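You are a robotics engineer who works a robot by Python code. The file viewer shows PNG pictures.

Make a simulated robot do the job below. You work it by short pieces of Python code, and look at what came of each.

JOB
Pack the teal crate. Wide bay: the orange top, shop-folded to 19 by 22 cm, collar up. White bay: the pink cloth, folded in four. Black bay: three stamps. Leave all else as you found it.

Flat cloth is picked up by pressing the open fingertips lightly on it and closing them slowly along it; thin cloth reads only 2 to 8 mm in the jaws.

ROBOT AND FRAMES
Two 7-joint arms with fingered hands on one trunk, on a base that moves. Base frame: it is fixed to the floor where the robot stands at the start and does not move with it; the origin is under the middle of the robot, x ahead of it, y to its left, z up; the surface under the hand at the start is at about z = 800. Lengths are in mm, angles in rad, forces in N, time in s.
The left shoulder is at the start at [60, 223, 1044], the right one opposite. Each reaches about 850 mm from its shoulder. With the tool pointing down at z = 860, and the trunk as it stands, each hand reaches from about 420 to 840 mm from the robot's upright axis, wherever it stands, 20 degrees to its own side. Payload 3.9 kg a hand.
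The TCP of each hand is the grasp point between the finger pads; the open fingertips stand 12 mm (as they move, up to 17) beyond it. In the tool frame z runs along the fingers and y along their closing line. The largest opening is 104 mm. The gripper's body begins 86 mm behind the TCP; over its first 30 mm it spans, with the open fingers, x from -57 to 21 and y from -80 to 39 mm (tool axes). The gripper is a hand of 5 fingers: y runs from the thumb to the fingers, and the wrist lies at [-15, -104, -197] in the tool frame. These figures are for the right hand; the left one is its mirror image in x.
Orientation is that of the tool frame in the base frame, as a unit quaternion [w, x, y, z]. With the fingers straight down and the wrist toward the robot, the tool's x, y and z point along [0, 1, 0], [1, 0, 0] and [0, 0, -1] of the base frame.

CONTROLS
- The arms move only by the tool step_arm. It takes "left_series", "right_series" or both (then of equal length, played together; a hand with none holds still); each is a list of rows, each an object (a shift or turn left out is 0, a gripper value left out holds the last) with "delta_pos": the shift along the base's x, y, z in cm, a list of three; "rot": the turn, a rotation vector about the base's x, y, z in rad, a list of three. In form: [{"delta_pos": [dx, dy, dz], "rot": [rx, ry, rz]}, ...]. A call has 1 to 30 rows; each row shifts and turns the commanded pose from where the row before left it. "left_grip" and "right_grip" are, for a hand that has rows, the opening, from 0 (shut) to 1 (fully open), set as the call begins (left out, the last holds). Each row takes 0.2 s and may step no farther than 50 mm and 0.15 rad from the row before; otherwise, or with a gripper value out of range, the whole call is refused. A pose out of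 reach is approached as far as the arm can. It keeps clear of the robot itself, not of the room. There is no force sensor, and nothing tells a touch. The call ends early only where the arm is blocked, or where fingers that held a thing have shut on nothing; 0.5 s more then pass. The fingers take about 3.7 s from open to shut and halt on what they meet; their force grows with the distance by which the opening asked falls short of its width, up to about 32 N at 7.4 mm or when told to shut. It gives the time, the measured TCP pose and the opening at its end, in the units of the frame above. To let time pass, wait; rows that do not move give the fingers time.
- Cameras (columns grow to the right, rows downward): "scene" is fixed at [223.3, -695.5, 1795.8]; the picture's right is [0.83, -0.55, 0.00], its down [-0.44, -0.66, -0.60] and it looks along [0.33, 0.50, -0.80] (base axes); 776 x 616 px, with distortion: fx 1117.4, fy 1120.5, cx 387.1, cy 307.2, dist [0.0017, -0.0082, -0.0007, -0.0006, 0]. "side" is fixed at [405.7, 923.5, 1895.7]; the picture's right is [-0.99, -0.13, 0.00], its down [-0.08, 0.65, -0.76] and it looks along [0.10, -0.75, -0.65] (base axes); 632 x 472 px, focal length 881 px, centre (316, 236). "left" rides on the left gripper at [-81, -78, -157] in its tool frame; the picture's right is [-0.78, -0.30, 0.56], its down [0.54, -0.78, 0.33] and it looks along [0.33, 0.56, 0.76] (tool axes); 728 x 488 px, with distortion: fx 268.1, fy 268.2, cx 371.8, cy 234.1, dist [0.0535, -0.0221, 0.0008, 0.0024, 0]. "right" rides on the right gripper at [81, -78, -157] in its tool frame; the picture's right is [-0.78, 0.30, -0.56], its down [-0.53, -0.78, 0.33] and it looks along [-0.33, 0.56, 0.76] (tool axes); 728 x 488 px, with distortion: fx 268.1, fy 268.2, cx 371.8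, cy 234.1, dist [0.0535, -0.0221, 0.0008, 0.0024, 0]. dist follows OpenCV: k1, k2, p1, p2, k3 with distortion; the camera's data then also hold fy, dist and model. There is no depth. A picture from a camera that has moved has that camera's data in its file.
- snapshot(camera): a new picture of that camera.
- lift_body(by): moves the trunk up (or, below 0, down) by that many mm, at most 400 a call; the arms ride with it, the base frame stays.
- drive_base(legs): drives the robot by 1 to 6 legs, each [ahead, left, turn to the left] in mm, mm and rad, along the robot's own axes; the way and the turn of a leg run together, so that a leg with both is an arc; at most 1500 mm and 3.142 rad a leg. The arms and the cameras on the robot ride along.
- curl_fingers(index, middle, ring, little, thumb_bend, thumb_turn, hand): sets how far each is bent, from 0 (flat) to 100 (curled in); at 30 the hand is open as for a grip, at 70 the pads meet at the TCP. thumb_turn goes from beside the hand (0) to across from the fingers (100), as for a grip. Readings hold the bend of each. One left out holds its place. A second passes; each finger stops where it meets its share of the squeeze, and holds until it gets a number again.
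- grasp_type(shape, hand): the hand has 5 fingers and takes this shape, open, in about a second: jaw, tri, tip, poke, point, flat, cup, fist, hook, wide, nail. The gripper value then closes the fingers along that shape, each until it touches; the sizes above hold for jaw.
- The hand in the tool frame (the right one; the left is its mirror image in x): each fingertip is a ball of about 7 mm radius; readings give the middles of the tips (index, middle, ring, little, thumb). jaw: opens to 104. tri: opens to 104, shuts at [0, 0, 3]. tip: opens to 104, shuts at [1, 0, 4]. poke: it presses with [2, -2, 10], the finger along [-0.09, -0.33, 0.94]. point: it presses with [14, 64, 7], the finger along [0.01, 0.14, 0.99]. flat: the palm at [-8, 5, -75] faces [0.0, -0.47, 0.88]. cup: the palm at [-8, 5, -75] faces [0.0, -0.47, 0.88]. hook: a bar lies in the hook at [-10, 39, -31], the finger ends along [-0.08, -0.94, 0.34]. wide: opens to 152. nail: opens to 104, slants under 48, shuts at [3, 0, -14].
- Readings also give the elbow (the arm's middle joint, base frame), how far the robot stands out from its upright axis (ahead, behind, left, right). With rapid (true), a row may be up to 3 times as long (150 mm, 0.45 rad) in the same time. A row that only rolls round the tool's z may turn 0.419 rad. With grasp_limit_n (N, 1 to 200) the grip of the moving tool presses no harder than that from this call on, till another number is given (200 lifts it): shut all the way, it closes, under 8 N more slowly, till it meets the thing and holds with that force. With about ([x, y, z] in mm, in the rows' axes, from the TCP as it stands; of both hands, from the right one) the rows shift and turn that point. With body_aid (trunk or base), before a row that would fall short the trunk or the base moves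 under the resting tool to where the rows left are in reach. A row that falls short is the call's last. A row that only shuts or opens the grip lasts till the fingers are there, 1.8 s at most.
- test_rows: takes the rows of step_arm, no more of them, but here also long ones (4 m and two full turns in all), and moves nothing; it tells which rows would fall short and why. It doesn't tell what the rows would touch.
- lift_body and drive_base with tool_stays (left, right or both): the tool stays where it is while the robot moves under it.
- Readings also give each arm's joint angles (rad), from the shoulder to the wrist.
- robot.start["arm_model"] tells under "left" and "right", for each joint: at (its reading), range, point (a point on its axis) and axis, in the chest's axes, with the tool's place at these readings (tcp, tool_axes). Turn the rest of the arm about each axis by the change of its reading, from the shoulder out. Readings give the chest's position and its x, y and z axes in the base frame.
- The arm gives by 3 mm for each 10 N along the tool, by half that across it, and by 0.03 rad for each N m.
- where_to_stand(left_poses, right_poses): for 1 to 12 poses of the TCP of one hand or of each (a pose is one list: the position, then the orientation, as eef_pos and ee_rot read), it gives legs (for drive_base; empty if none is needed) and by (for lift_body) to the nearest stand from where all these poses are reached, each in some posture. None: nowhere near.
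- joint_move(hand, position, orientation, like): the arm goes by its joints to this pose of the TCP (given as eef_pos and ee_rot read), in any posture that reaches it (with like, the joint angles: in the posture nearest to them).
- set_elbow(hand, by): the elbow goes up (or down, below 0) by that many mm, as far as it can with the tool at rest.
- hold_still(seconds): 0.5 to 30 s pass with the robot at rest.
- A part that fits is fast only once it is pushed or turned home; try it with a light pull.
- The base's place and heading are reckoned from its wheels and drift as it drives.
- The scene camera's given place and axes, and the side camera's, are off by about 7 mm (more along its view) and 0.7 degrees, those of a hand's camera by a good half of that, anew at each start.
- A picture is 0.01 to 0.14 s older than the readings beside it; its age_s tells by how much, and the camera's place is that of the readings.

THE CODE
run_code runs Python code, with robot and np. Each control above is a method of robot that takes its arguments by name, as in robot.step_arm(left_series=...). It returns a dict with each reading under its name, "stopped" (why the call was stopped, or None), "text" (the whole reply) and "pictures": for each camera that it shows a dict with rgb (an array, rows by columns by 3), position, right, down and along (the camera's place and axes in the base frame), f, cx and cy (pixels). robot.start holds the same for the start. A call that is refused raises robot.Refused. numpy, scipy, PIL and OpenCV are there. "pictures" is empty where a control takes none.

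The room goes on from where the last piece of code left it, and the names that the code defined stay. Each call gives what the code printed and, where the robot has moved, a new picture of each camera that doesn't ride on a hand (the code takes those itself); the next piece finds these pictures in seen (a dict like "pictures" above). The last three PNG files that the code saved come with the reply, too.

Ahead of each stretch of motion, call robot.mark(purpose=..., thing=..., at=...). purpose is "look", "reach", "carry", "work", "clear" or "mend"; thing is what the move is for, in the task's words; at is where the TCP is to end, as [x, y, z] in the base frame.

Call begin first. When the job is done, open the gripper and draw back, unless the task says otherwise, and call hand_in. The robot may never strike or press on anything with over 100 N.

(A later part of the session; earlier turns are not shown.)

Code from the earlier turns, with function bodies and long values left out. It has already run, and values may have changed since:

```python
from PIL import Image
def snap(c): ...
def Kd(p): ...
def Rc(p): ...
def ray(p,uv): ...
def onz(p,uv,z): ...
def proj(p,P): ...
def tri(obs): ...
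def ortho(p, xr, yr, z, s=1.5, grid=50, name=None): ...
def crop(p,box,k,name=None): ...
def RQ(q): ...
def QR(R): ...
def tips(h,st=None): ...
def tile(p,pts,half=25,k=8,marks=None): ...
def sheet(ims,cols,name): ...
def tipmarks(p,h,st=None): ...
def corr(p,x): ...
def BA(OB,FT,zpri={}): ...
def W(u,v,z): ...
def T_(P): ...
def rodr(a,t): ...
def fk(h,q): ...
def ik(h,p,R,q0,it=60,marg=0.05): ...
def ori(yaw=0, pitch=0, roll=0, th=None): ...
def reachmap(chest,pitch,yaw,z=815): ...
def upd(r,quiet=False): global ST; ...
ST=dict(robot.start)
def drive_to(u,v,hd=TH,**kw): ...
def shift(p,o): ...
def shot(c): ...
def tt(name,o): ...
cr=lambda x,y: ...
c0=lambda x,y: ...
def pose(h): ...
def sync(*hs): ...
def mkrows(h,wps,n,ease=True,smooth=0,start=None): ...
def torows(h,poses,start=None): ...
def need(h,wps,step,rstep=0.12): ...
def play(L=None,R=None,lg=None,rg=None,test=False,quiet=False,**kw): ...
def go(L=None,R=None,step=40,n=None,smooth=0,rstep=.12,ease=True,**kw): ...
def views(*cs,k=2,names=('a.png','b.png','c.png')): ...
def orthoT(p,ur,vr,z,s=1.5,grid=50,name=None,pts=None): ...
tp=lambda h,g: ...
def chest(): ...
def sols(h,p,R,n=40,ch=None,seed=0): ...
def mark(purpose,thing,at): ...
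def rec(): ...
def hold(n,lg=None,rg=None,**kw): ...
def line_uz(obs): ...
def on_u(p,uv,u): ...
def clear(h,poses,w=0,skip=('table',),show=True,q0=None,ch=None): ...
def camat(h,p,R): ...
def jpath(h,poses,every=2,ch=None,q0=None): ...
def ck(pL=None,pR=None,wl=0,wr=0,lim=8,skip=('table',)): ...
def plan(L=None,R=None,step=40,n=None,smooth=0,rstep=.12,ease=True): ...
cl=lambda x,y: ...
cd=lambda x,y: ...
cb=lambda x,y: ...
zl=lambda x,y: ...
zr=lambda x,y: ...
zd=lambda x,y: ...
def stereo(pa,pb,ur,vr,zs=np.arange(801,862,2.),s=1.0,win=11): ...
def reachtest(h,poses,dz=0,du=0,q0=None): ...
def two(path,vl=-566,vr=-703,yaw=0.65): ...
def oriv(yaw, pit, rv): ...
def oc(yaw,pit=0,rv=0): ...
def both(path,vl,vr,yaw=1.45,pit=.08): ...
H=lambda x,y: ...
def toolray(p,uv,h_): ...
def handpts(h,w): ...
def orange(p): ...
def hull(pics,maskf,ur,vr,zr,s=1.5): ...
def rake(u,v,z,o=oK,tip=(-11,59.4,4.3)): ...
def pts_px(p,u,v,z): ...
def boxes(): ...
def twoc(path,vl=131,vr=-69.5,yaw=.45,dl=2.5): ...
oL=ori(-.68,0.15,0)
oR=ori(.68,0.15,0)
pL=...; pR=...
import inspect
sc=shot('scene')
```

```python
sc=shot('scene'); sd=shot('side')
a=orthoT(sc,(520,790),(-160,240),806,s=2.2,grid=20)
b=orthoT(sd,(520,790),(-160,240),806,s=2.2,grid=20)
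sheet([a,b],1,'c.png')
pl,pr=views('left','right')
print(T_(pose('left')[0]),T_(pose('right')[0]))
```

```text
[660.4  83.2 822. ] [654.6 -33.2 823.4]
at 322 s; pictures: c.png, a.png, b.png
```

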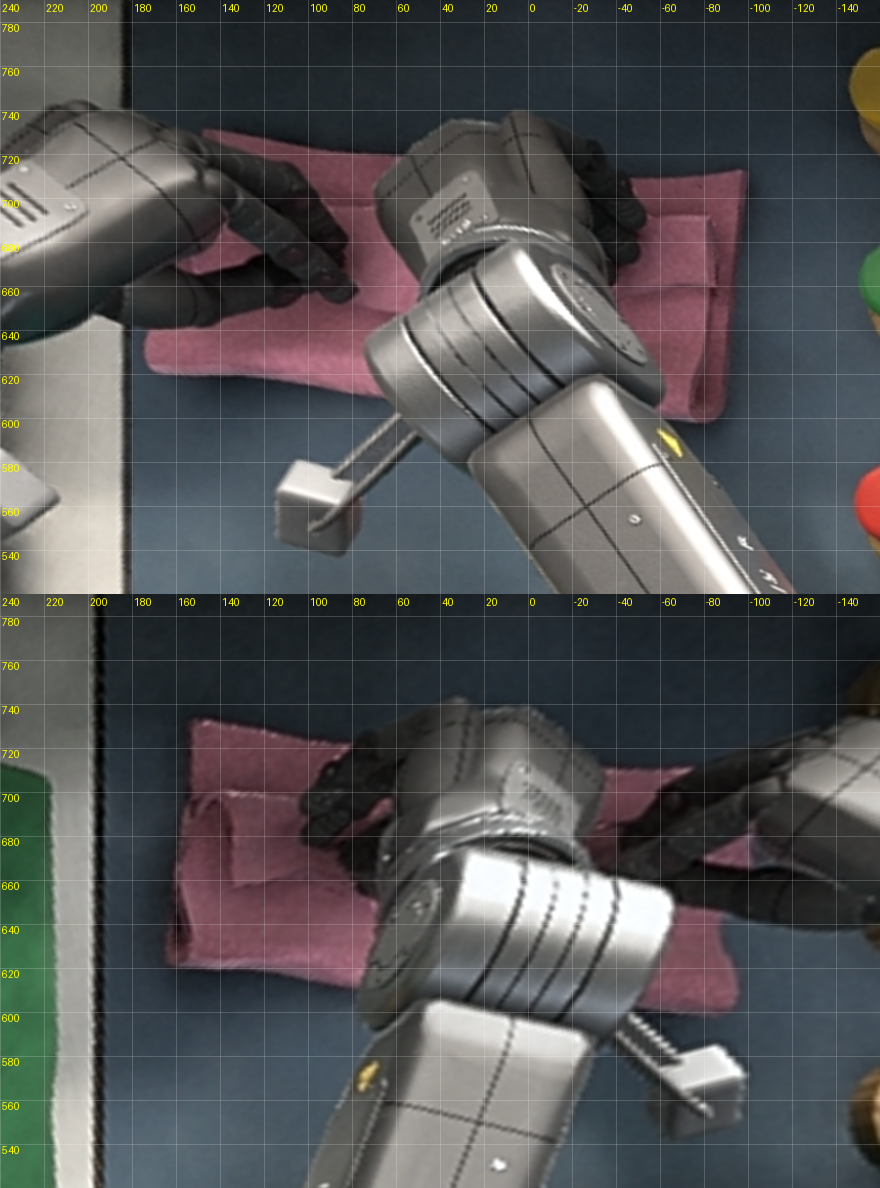

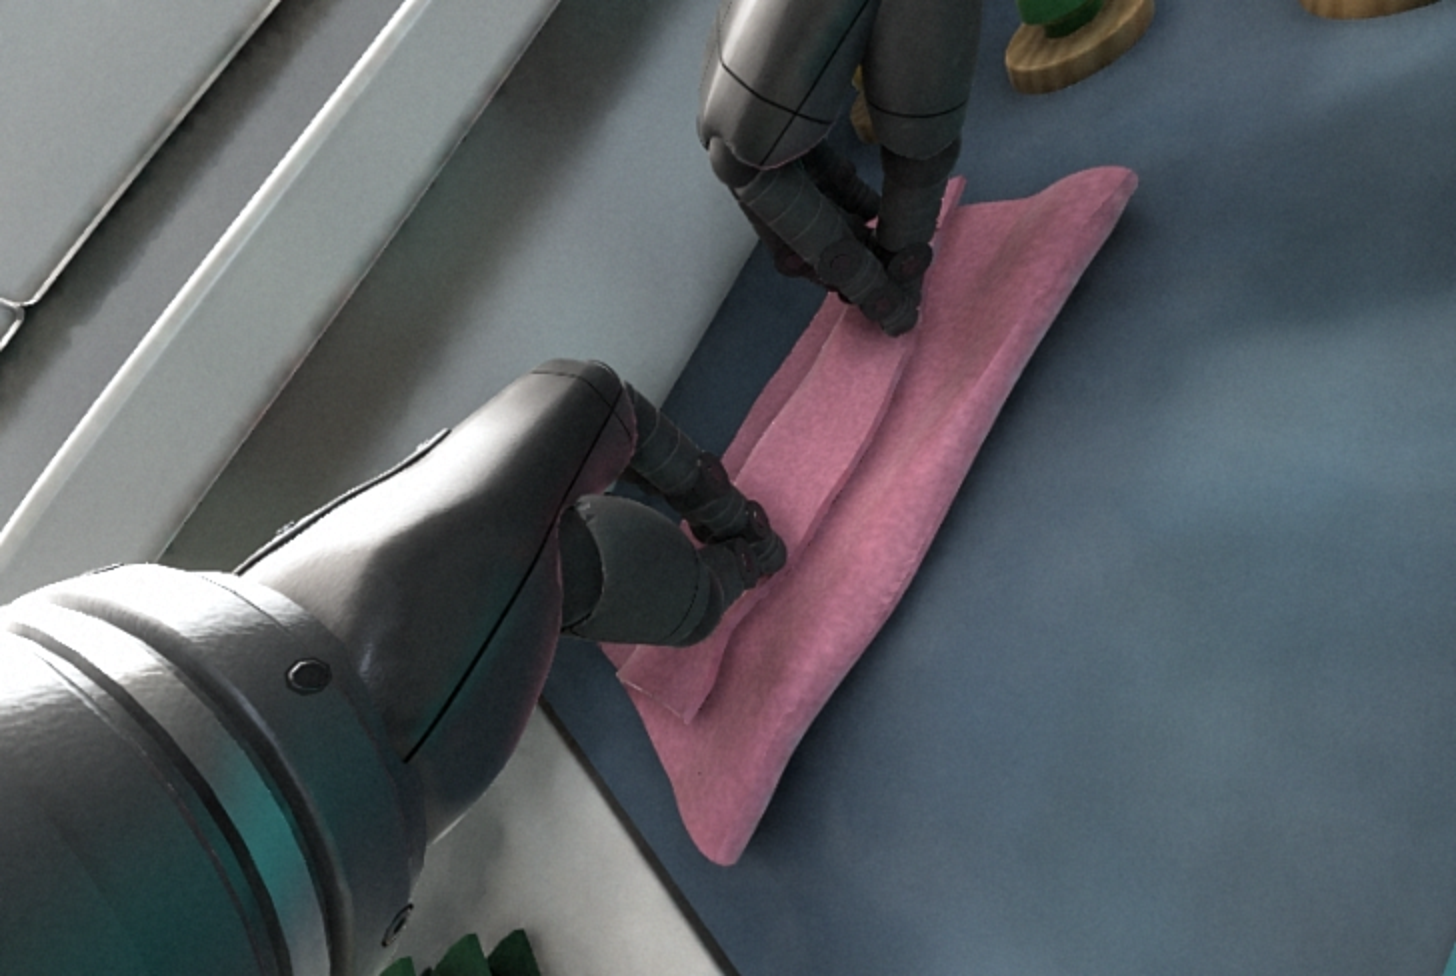

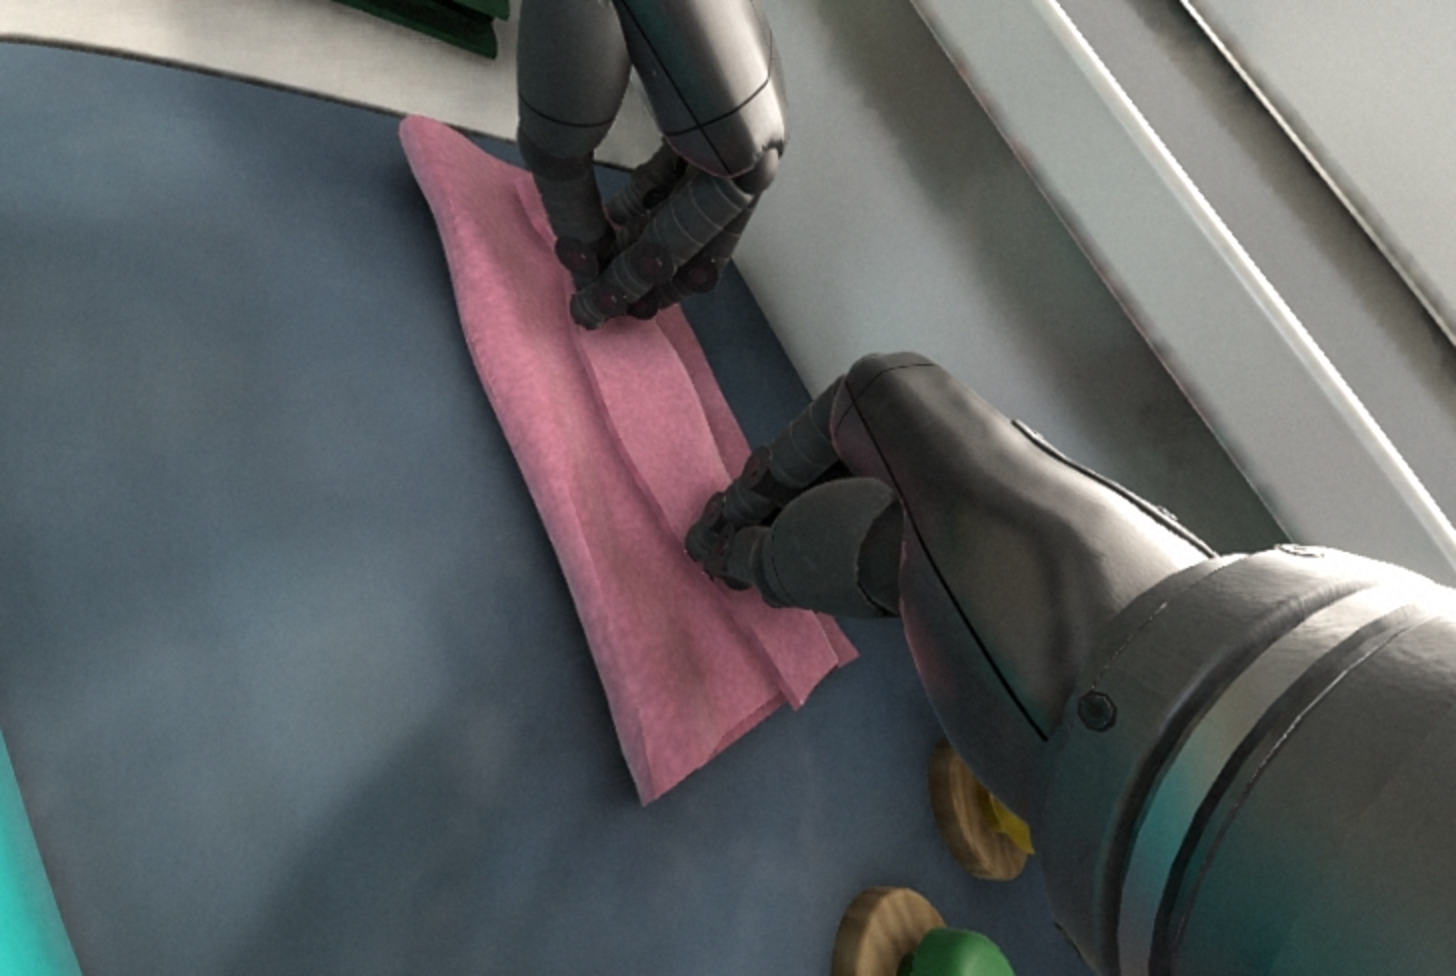

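```python
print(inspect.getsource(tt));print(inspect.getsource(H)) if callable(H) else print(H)
tt('foldL',[(pl,H(727,862)),(pr,H(405,124))])
tt('foldR',[(pl,H(1137,178)),(pr,H(645,803))])
tt('flapL',[(pl,H(690,721)),(pr,H(518,178))])
tt('flapR',[(pl,H(962,179)),(pr,H(797,709))])
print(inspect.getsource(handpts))
for k in ST:
    if 'tip' in k or 'chest' in k: print(k,ST[k])
A=crop(pl,(280,280,440,440),5) if False else None
Image.fromarray(pl['rgb'][290:450,280:480]).resize((1000,800),Image.BICUBIC).save('a.png')
Image.fromarray(pr['rgb'][270:420,270:450]).resize((900,750),Image.BICUBIC).save('b.png')
```

```text
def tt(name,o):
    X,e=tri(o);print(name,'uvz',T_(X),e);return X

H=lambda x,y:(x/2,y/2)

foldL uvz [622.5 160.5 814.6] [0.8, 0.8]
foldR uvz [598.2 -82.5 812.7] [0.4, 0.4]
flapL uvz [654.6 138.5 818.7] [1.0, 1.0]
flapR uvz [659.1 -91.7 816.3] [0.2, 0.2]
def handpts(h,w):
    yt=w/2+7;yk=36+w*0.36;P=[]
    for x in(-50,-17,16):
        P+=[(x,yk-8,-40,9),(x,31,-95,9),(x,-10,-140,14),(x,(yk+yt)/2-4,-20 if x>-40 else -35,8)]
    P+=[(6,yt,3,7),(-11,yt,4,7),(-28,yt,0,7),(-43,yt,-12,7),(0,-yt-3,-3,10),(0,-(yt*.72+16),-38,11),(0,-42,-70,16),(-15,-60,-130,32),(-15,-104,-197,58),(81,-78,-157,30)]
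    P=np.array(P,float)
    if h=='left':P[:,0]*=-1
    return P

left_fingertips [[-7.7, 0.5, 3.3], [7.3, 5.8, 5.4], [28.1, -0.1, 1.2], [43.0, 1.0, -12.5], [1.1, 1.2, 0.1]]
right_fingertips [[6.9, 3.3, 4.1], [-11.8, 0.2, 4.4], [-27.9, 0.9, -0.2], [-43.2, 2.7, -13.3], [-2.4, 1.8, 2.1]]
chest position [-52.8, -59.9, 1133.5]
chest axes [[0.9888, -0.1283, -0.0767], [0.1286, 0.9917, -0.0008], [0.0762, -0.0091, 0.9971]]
at 322 s; pictures: a.png, b.png
```

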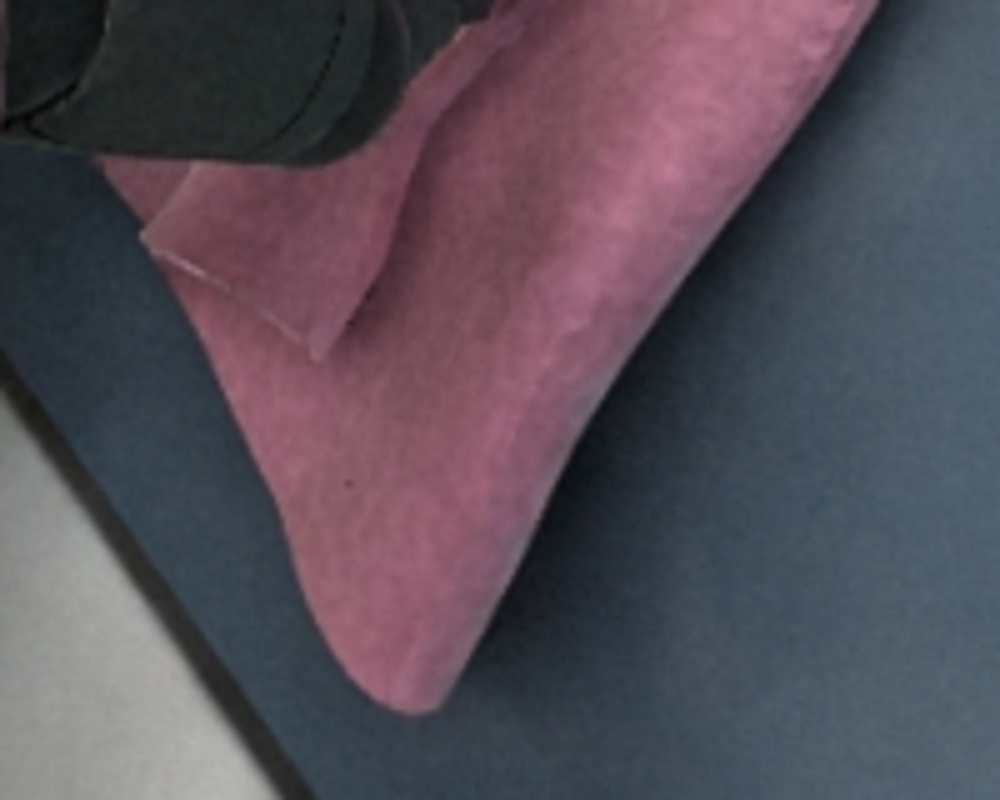

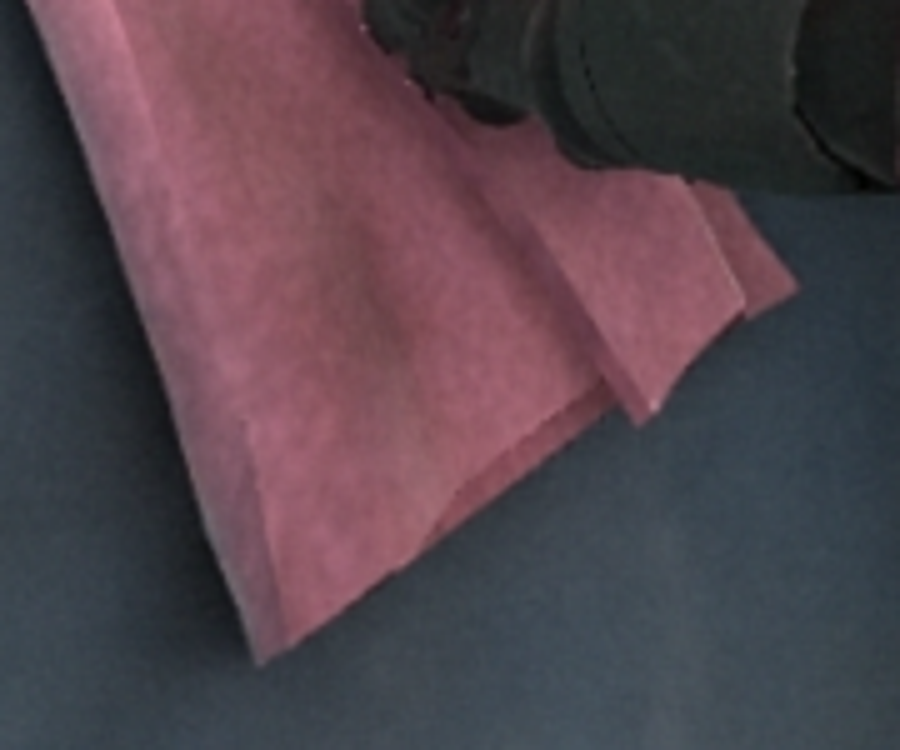

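```python
OL=ori(-.22,.1);OR=ori(.15,.1)
gL=W(626,135,813.5);gR=W(608,-58,813.5)
pL,pR=plan([(W(655,88,842),None),(W(627,133,842),OL),(gL,OL)],[(W(650,-35,842),None),(W(609,-57,842),OR),(gR,OR)],step=22,smooth=1)
print(len(pL),ck(pL,pR,25,25))
# whole sequence test
def seq(h,a,b):
    return a+mkrows(h,b,12,start=a[-1])
L2=[(W(660,135,925),ori(-.22,.25)),(W(560,135,820),ori(-.22,.2))]
R2=[(W(660,-58,925),ori(.15,.25)),(W(560,-58,820),ori(.15,.2))]
print(ck(seq('left',pL,L2),seq('right',pR,R2),10,10))
```

```text
left clear {'sill': (34, 0, 1), 'wall': (69, 0, 0), 'cF': (62, 7, 18), 'cL': (62, 7, 18), 'dv': (109, 7, 21), 'green': (44, 7, 3)} ikerr 0.3 jmarg 0.84
right clear {'sill': (39, 0, 1), 'wall': (75, 0, 0), 'cF': (44, 7, 18), 'cR': (98, 7, 24), 'dv': (73, 7, 18)} ikerr 0.5 jmarg 0.49
8 True
left clear {'sill': (34, 0, 1), 'wall': (73, 0, 0), 'cF': (8, 19, 18), 'cL': (9, 19, 18), 'dv': (107, 19, 21), 'dv2': (93, 19, 21), 'green': (41, 18, 3)} ikerr 0.4 jmarg 0.84
right clear {'sill': (39, 0, 1), 'wall': (79, 0, 0), 'cF': (8, 19, 18), 'cR': (86, 19, 23), 'dv': (50, 19, 18), 'dv2': (95, 19, 21)} ikerr 0.5 jmarg 0.49
False
at 325 s; pictures: scene, side
```

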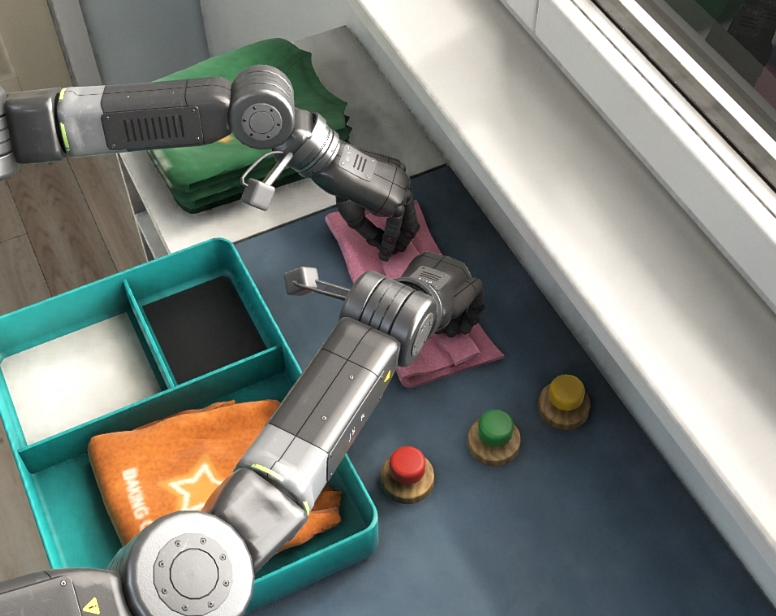

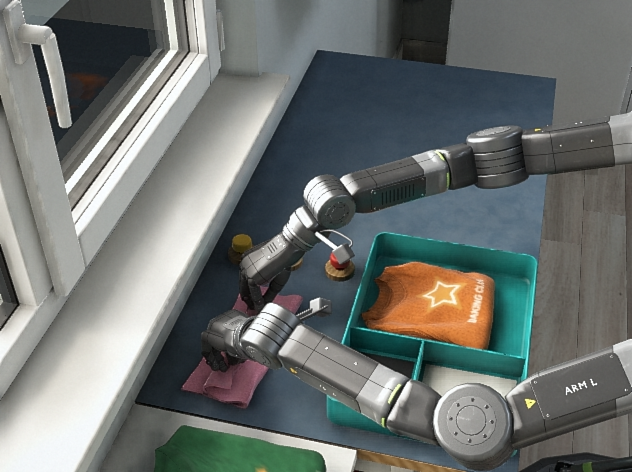

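```python
mark('mend','pink cloth',gL)
pL,pR=plan([(W(656,87,842),None),(W(628,132,843),OL),(W(626,135,836),OL)],[(W(651,-35,842),None),(W(610,-56,843),OR),(W(608,-58,836),OR)],step=18,smooth=1)
print(len(pL))
r=play(pL,pR,lg=.26,rg=.26)
pl,pr=views('left','right')
for h in('left','right'):print(h,ST[h+'_fingertips'])
```

```text
7
t 327.3 stopped None
  left uvz [626.4 134.8 835.7] w 25.9 q [ 1.18  0.61 -1.12  1.31  0.85 -0.94  0.48] elb [ 245.2  329.7 1014. ]
  right uvz [608.1 -57.7 836.7] w 26.2 q [ 1.28  0.18 -1.32  1.21  0.58 -1.12  0.95] elb [ 298.3 -330.9 1020. ]
left [[-6.2, 20.9, 3.7], [11.0, 21.1, 3.7], [28.1, 20.5, 0.2], [42.3, 23.1, -12.1], [-0.4, -22.1, 2.8]]
right [[5.6, 20.9, 4.2], [-10.4, 20.6, 4.2], [-27.0, 21.6, -0.7], [-41.9, 22.7, -11.8], [-0.5, -22.1, 2.5]]
at 327 s; pictures: scene, side, a.png, b.png
```

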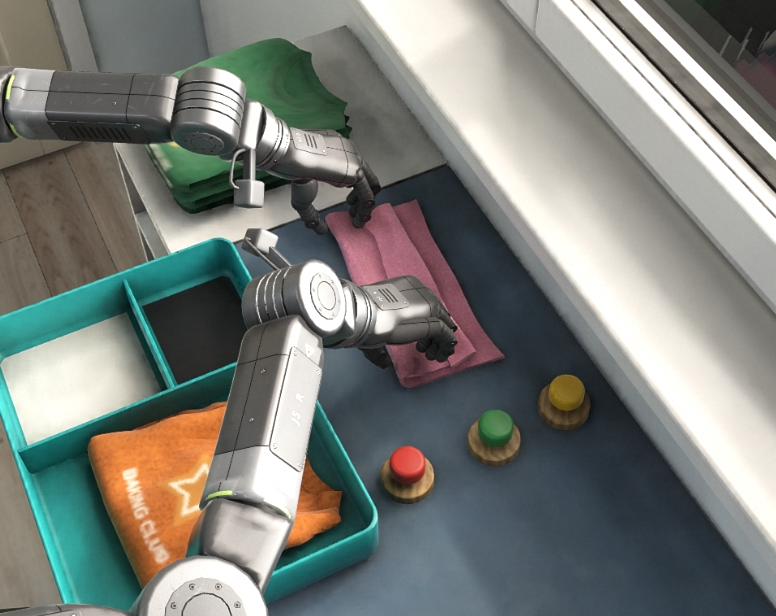

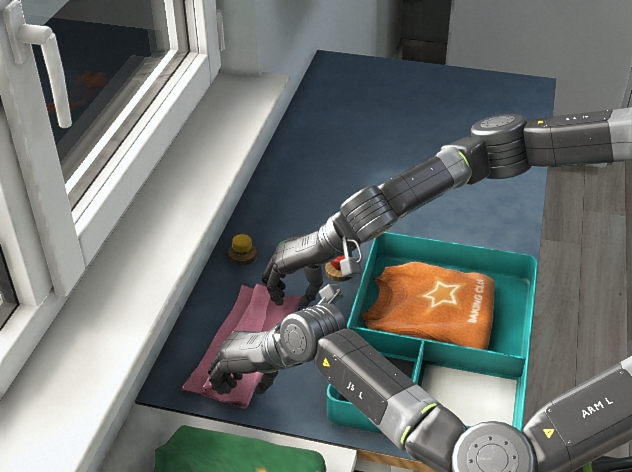

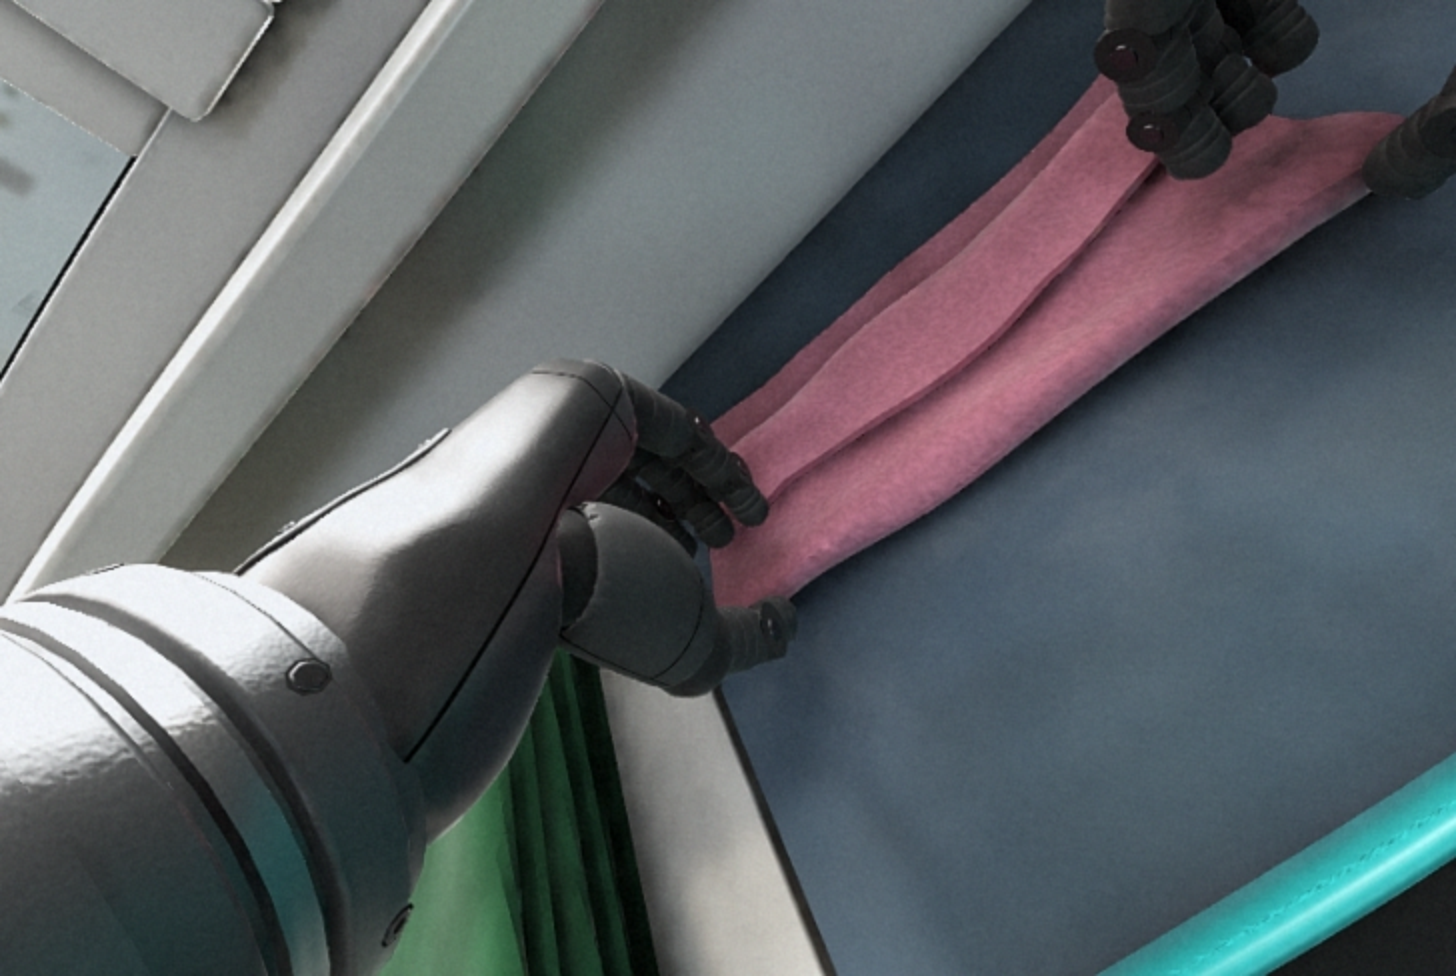

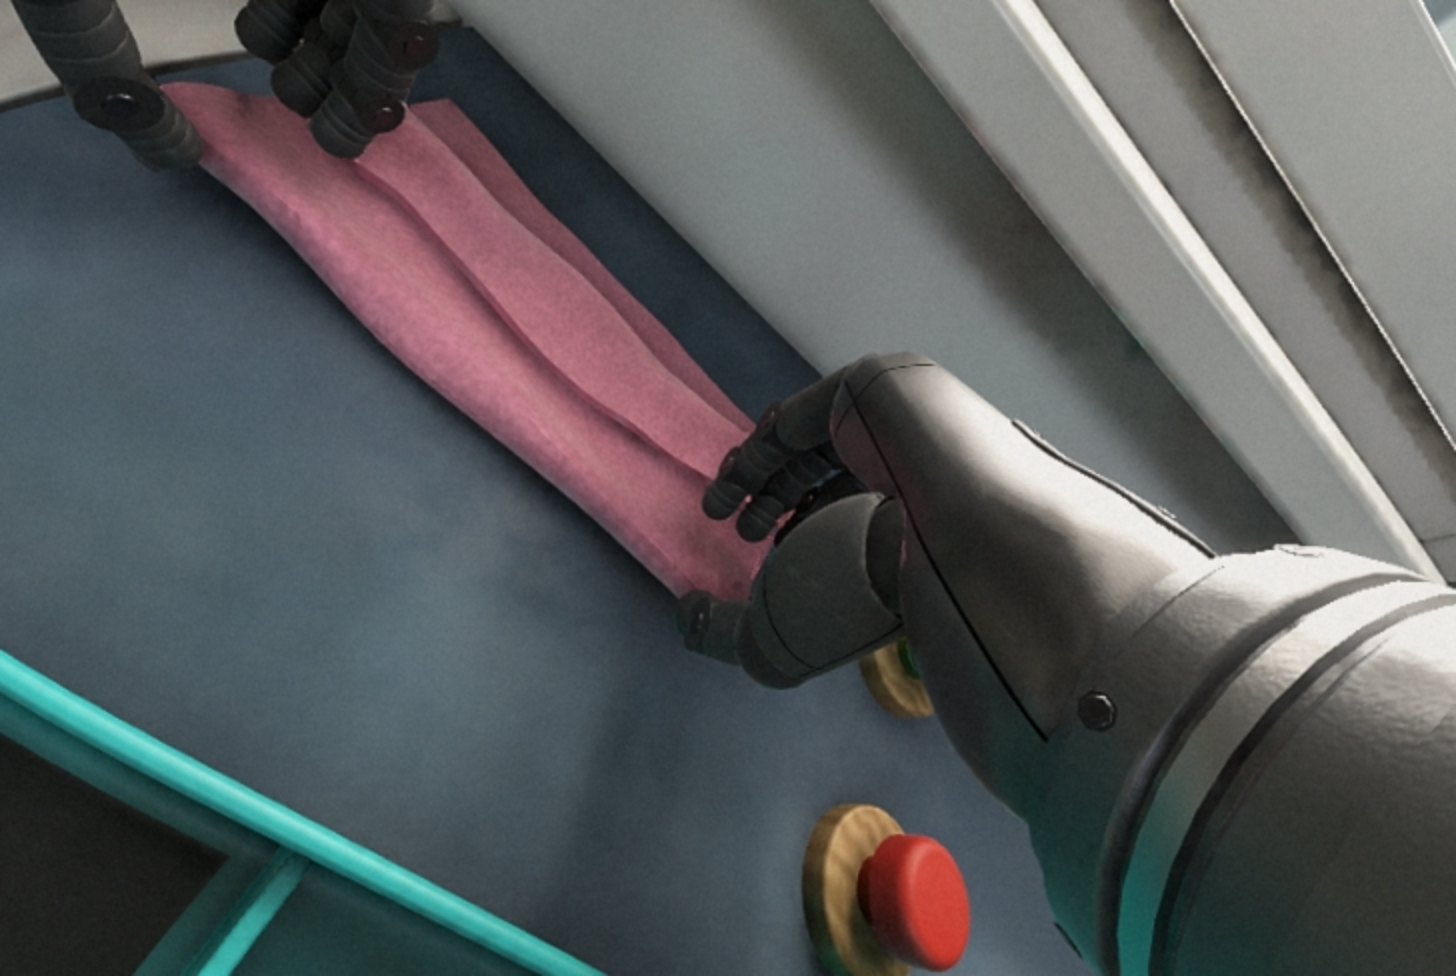

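```python
gL=W(623,135,813.5);gR=W(608,-58,813.5)
mark('mend','pink cloth',gL)
pL,pR=plan([(gL,OL)],[(gR,OR)],n=3)
r=play(pL,pR)
if not r['stopped']:
    r=hold(2,lg=0,rg=0)
pl,pr=views('left','right')
for h in('left','right'):print(h,ST[h+'_fingertips'])
```

```text
t 328.5 stopped None
  left uvz [623.9 134.7 815.4] w 26.2 q [ 1.14  0.61 -1.12  1.29  0.82 -0.9   0.48] elb [ 241.4  328.2 1004. ]
  right uvz [608.4 -57.6 814.8] w 26.9 q [ 1.25  0.17 -1.32  1.17  0.56 -1.07  0.95] elb [ 294.8 -327.3 1010. ]
t 330.4 stopped None
  left uvz [624.1 133.6 817. ] w 0.0 q [ 1.14  0.61 -1.12  1.29  0.82 -0.9   0.48] elb [ 242.4  328.3 1004. ]
  right uvz [609.3 -57.3 816.4] w 0.0 q [ 1.25  0.17 -1.32  1.17  0.56 -1.07  0.95] elb [ 294.7 -326.3 1010. ]
left [[-6.7, 7.7, 5.6], [10.8, 6.8, 4.6], [27.3, 0.3, 0.0], [43.0, 1.9, -12.3], [-0.2, -6.7, 3.8]]
right [[6.6, 9.0, 5.1], [-11.0, 9.5, 3.2], [-26.4, 1.3, -0.7], [-41.6, 2.8, -11.5], [1.9, -5.1, 3.2]]
at 330 s; pictures: scene, side, a.png, b.png
```

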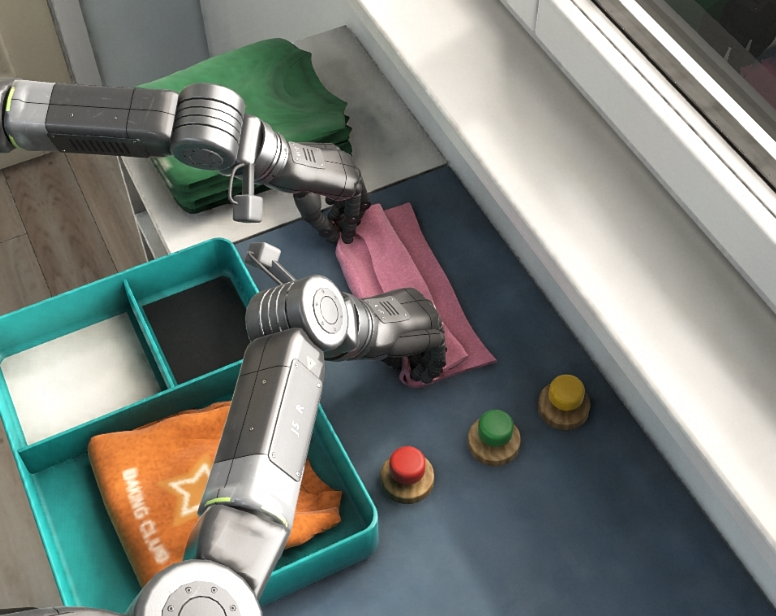

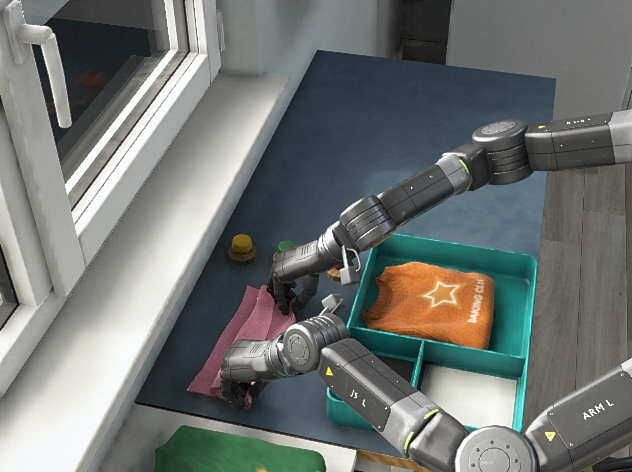

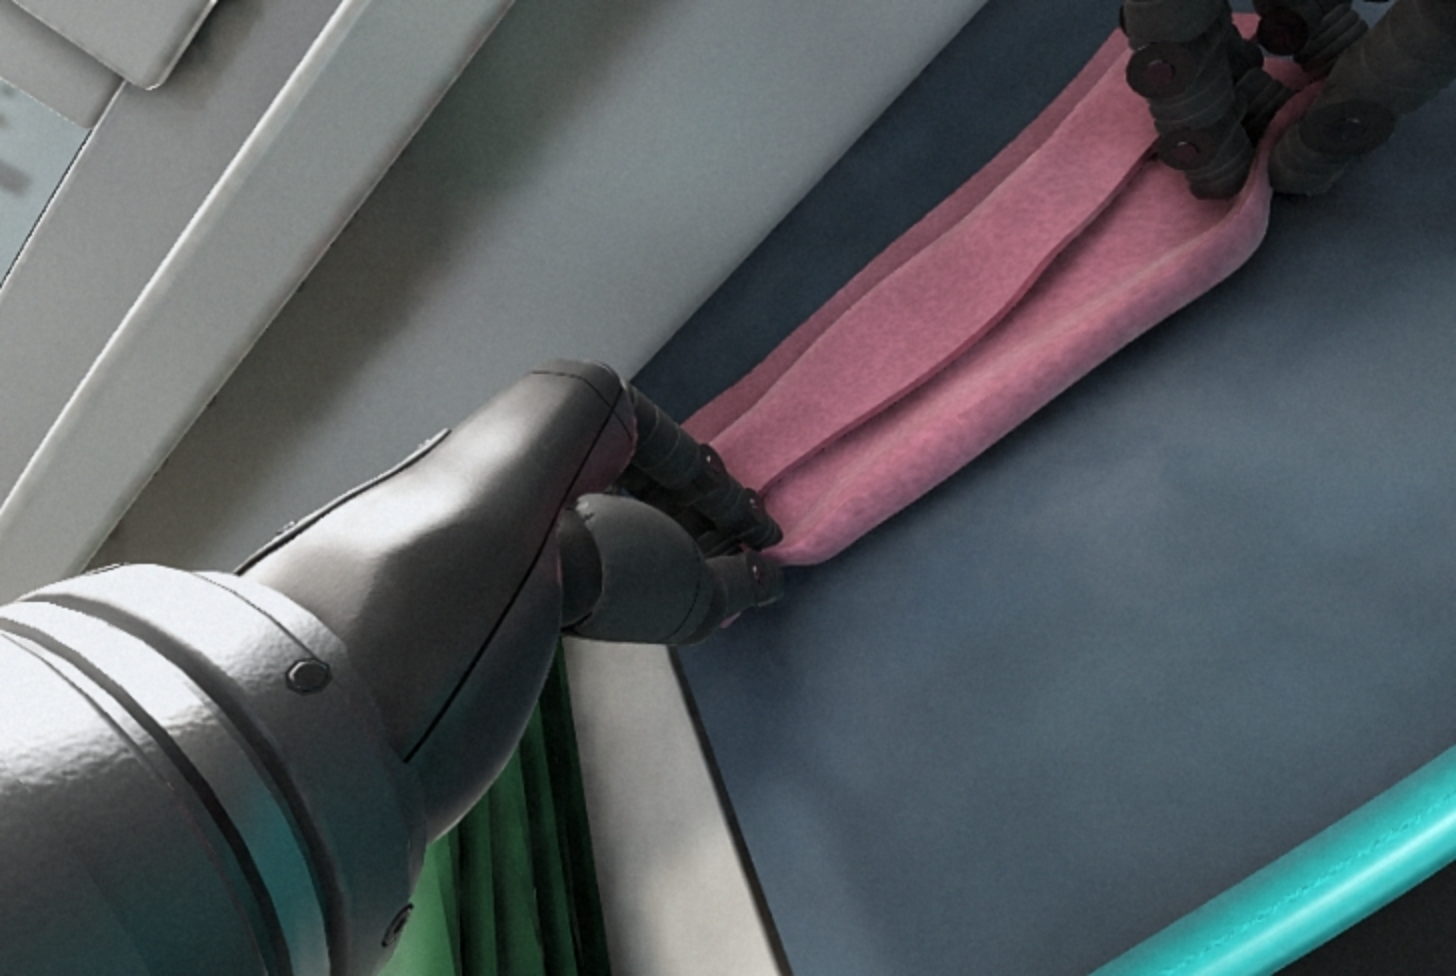

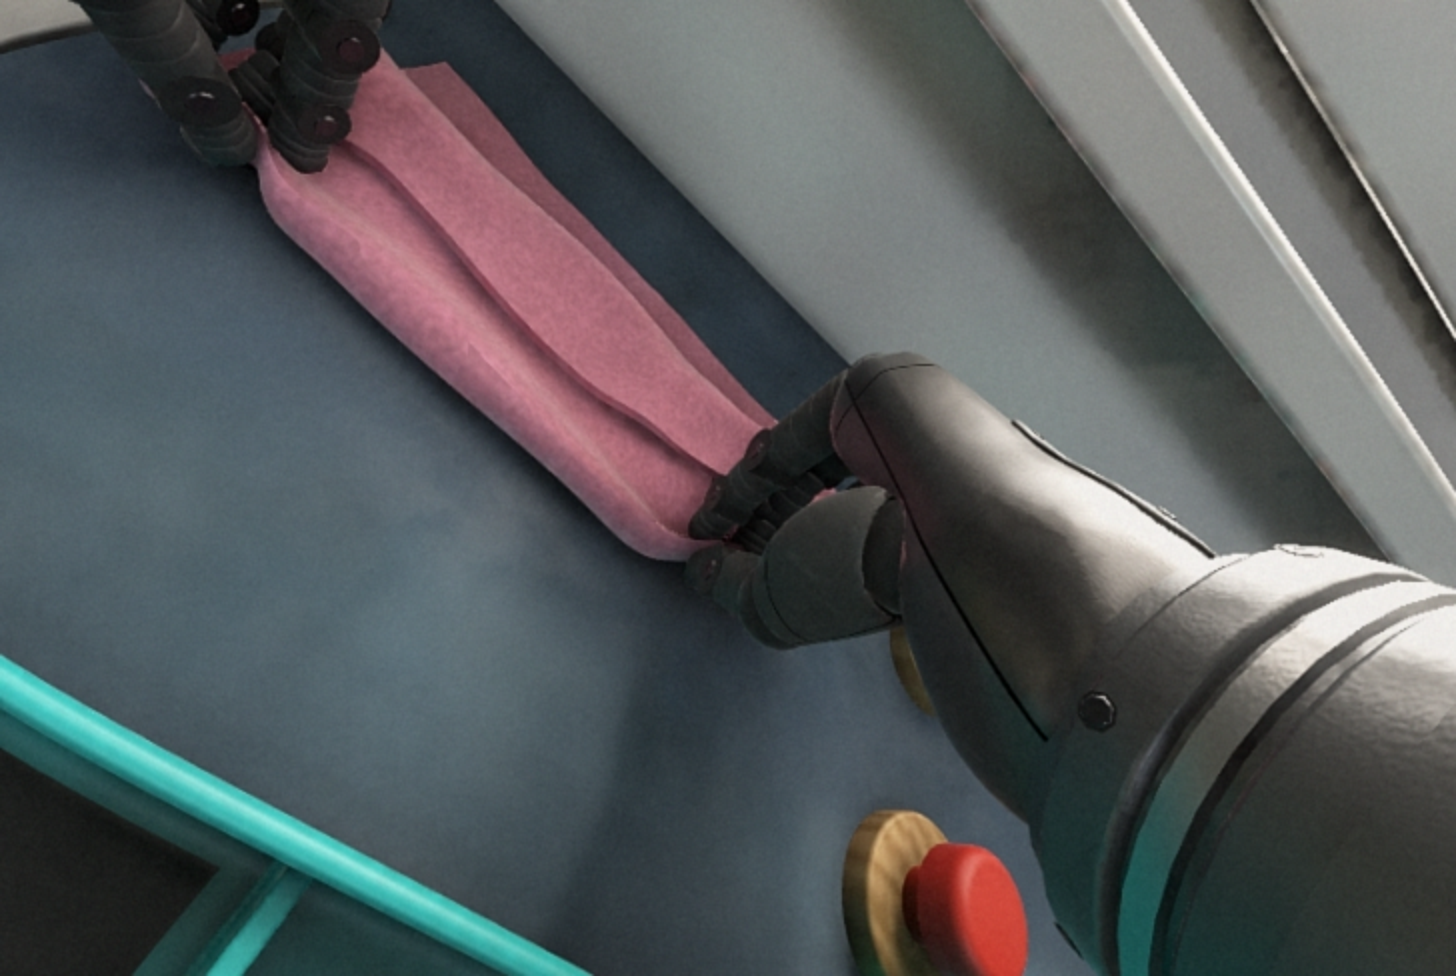

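```python
mark('mend','pink cloth',W(660,135,925))
pL,pR=plan([(W(630,135,875),ori(-.2,.15)),(W(660,135,925),ori(-.18,.2))],[(W(622,-58,875),ori(.17,.15)),(W(660,-59,925),ori(.18,.2))],step=22,smooth=1)
if ck(pL,pR): r=play(pL,pR)
pl,pr=views('left','right')
for h in('left','right'):print(h,ST[h+'_fingertips'])
```

```text
left clear {'sill': (44, 6, 0), 'wall': (92, 6, 0), 'cF': (64, 0, 18), 'cL': (65, 0, 18), 'dv': (119, 0, 21), 'green': (41, 0, 3)} ikerr 0.4 jmarg 0.98
right clear {'sill': (44, 6, 0), 'wall': (92, 6, 0), 'cF': (52, 0, 18), 'cR': (108, 0, 24), 'dv': (79, 0, 18)} ikerr 0.4 jmarg 0.54
t 332.4 stopped None
  left uvz [659.8 134.3 924.2] w 0.0 q [ 1.31  0.59 -1.07  1.29  0.84 -1.    0.48] elb [ 262.2  322.8 1046. ]
  right uvz [659.9 -58.9 925.3] w 0.0 q [ 1.42  0.14 -1.25  1.07  0.67 -1.06  0.8 ] elb [ 312.8 -317.9 1065. ]
left [[-6.7, 7.7, 5.6], [10.8, 6.8, 4.6], [27.3, 0.3, 0.0], [43.0, 1.9, -12.3], [-0.4, -6.1, 4.1]]
right [[6.6, 9.0, 5.1], [-11.0, 7.9, 3.1], [-26.4, 1.3, -0.7], [-41.6, 2.8, -11.5], [2.1, -5.8, 1.5]]
at 334 s; pictures: scene, side, a.png, b.png
```

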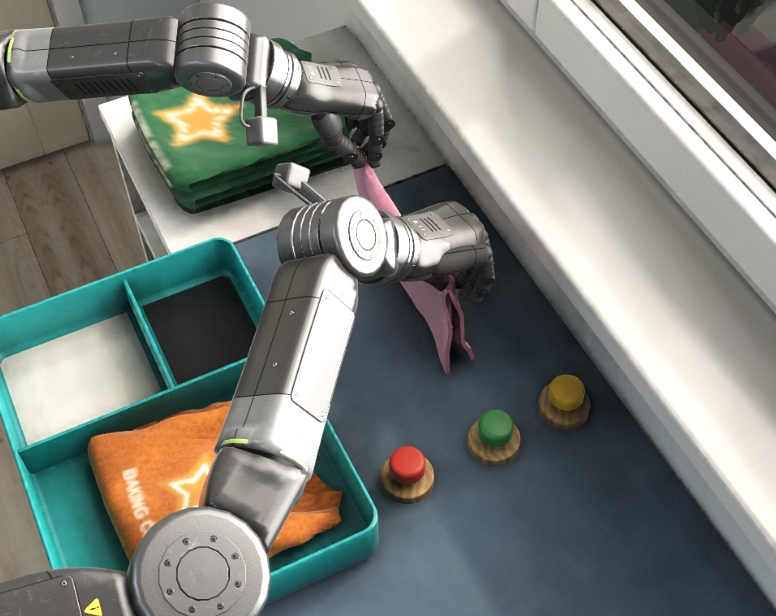

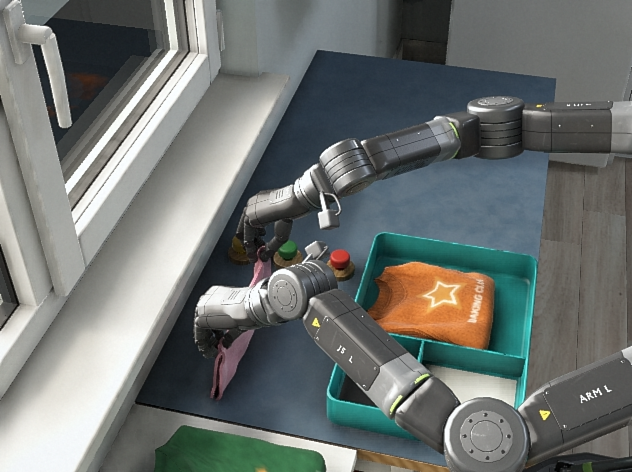

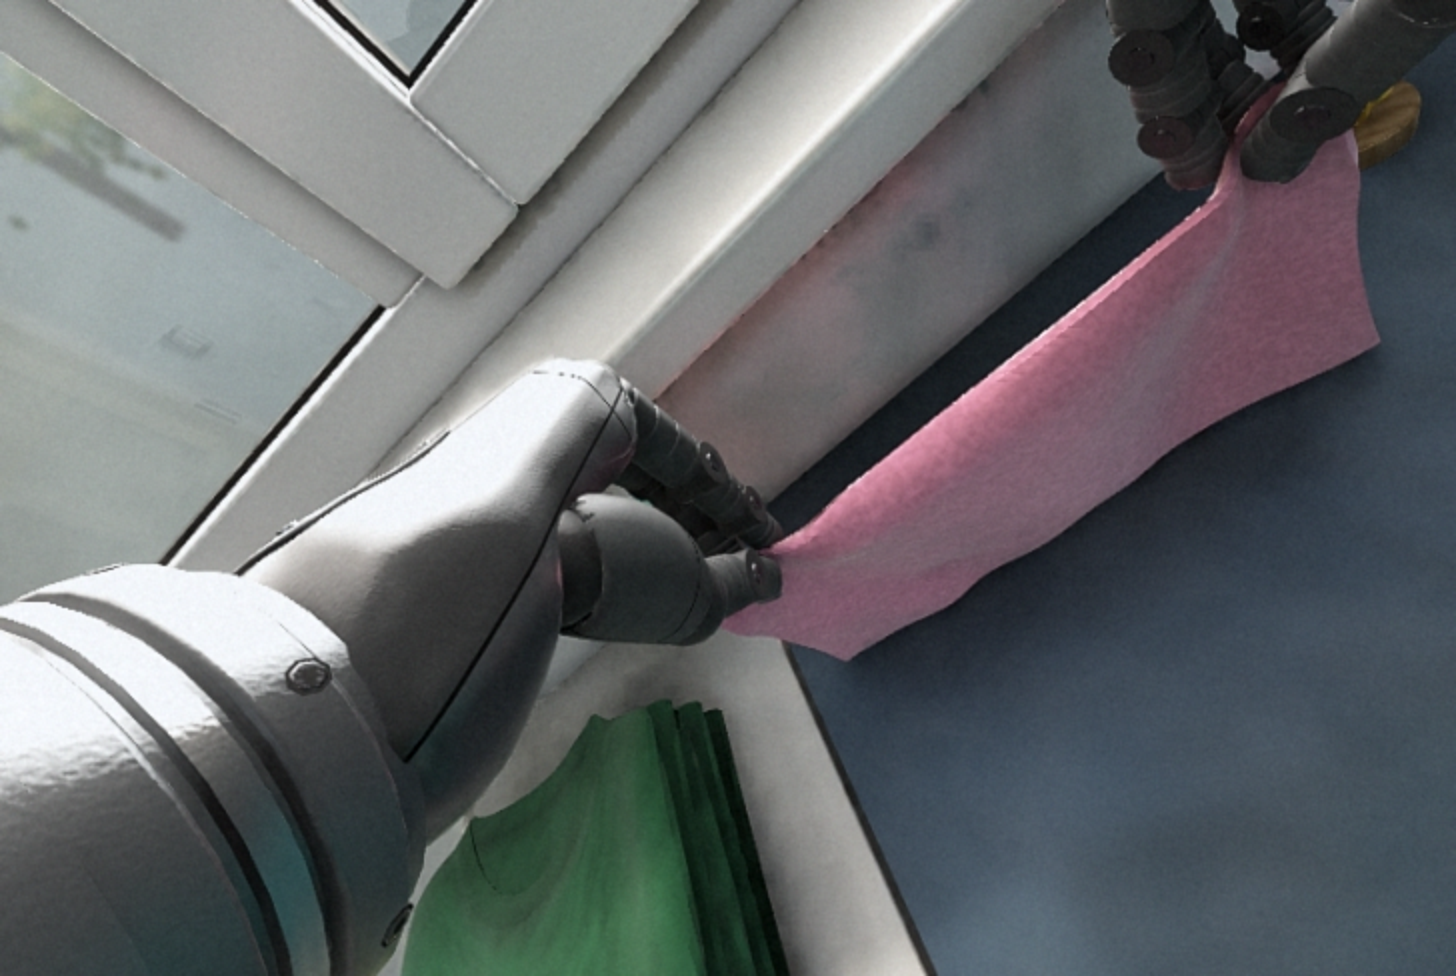

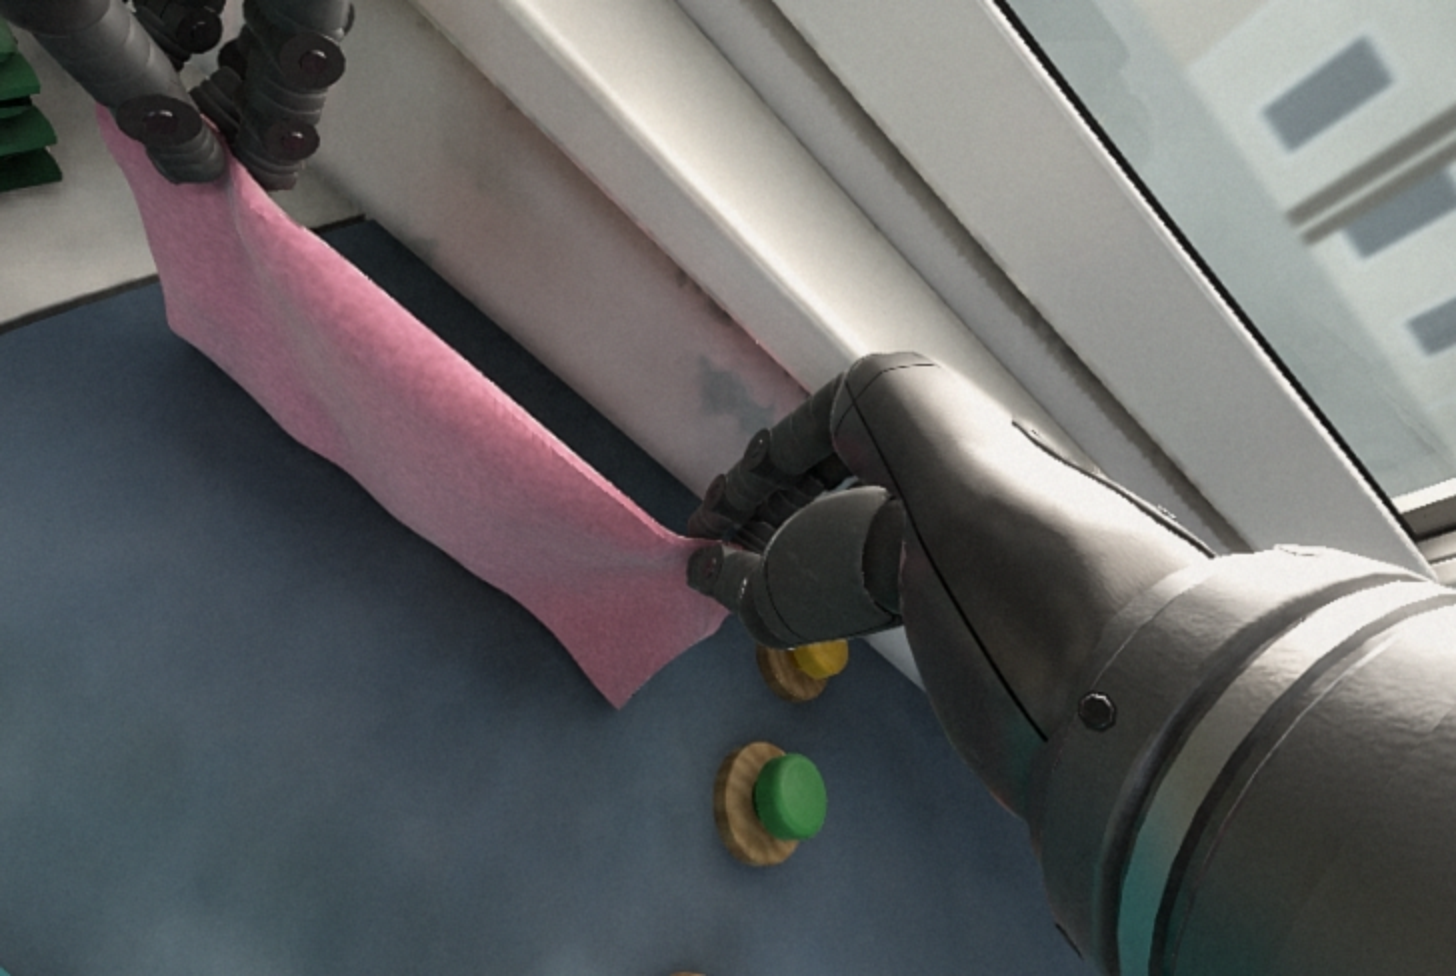

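```python
sc=shot('scene');sd=shot('side')
A=Image.fromarray(sc['rgb'][260:390,390:510]).resize((840,910),Image.BICUBIC)
B=Image.fromarray(sd['rgb'][320:410,185:270]).resize((850,900),Image.BICUBIC)
sheet([A,B],2,'c.png')
tt('lowR',[(pl,H(1379,343)),(pr,H(618,708))])
tt('lowL',[(pl,H(849,660)),(pr,H(170,328))])
```

```text
lowR uvz [648.5 -89.9 803.1] [0.9, 0.9]
lowL uvz [662.8 152.2 818.6] [0.0, 0.0]
at 334 s; pictures: c.png
```

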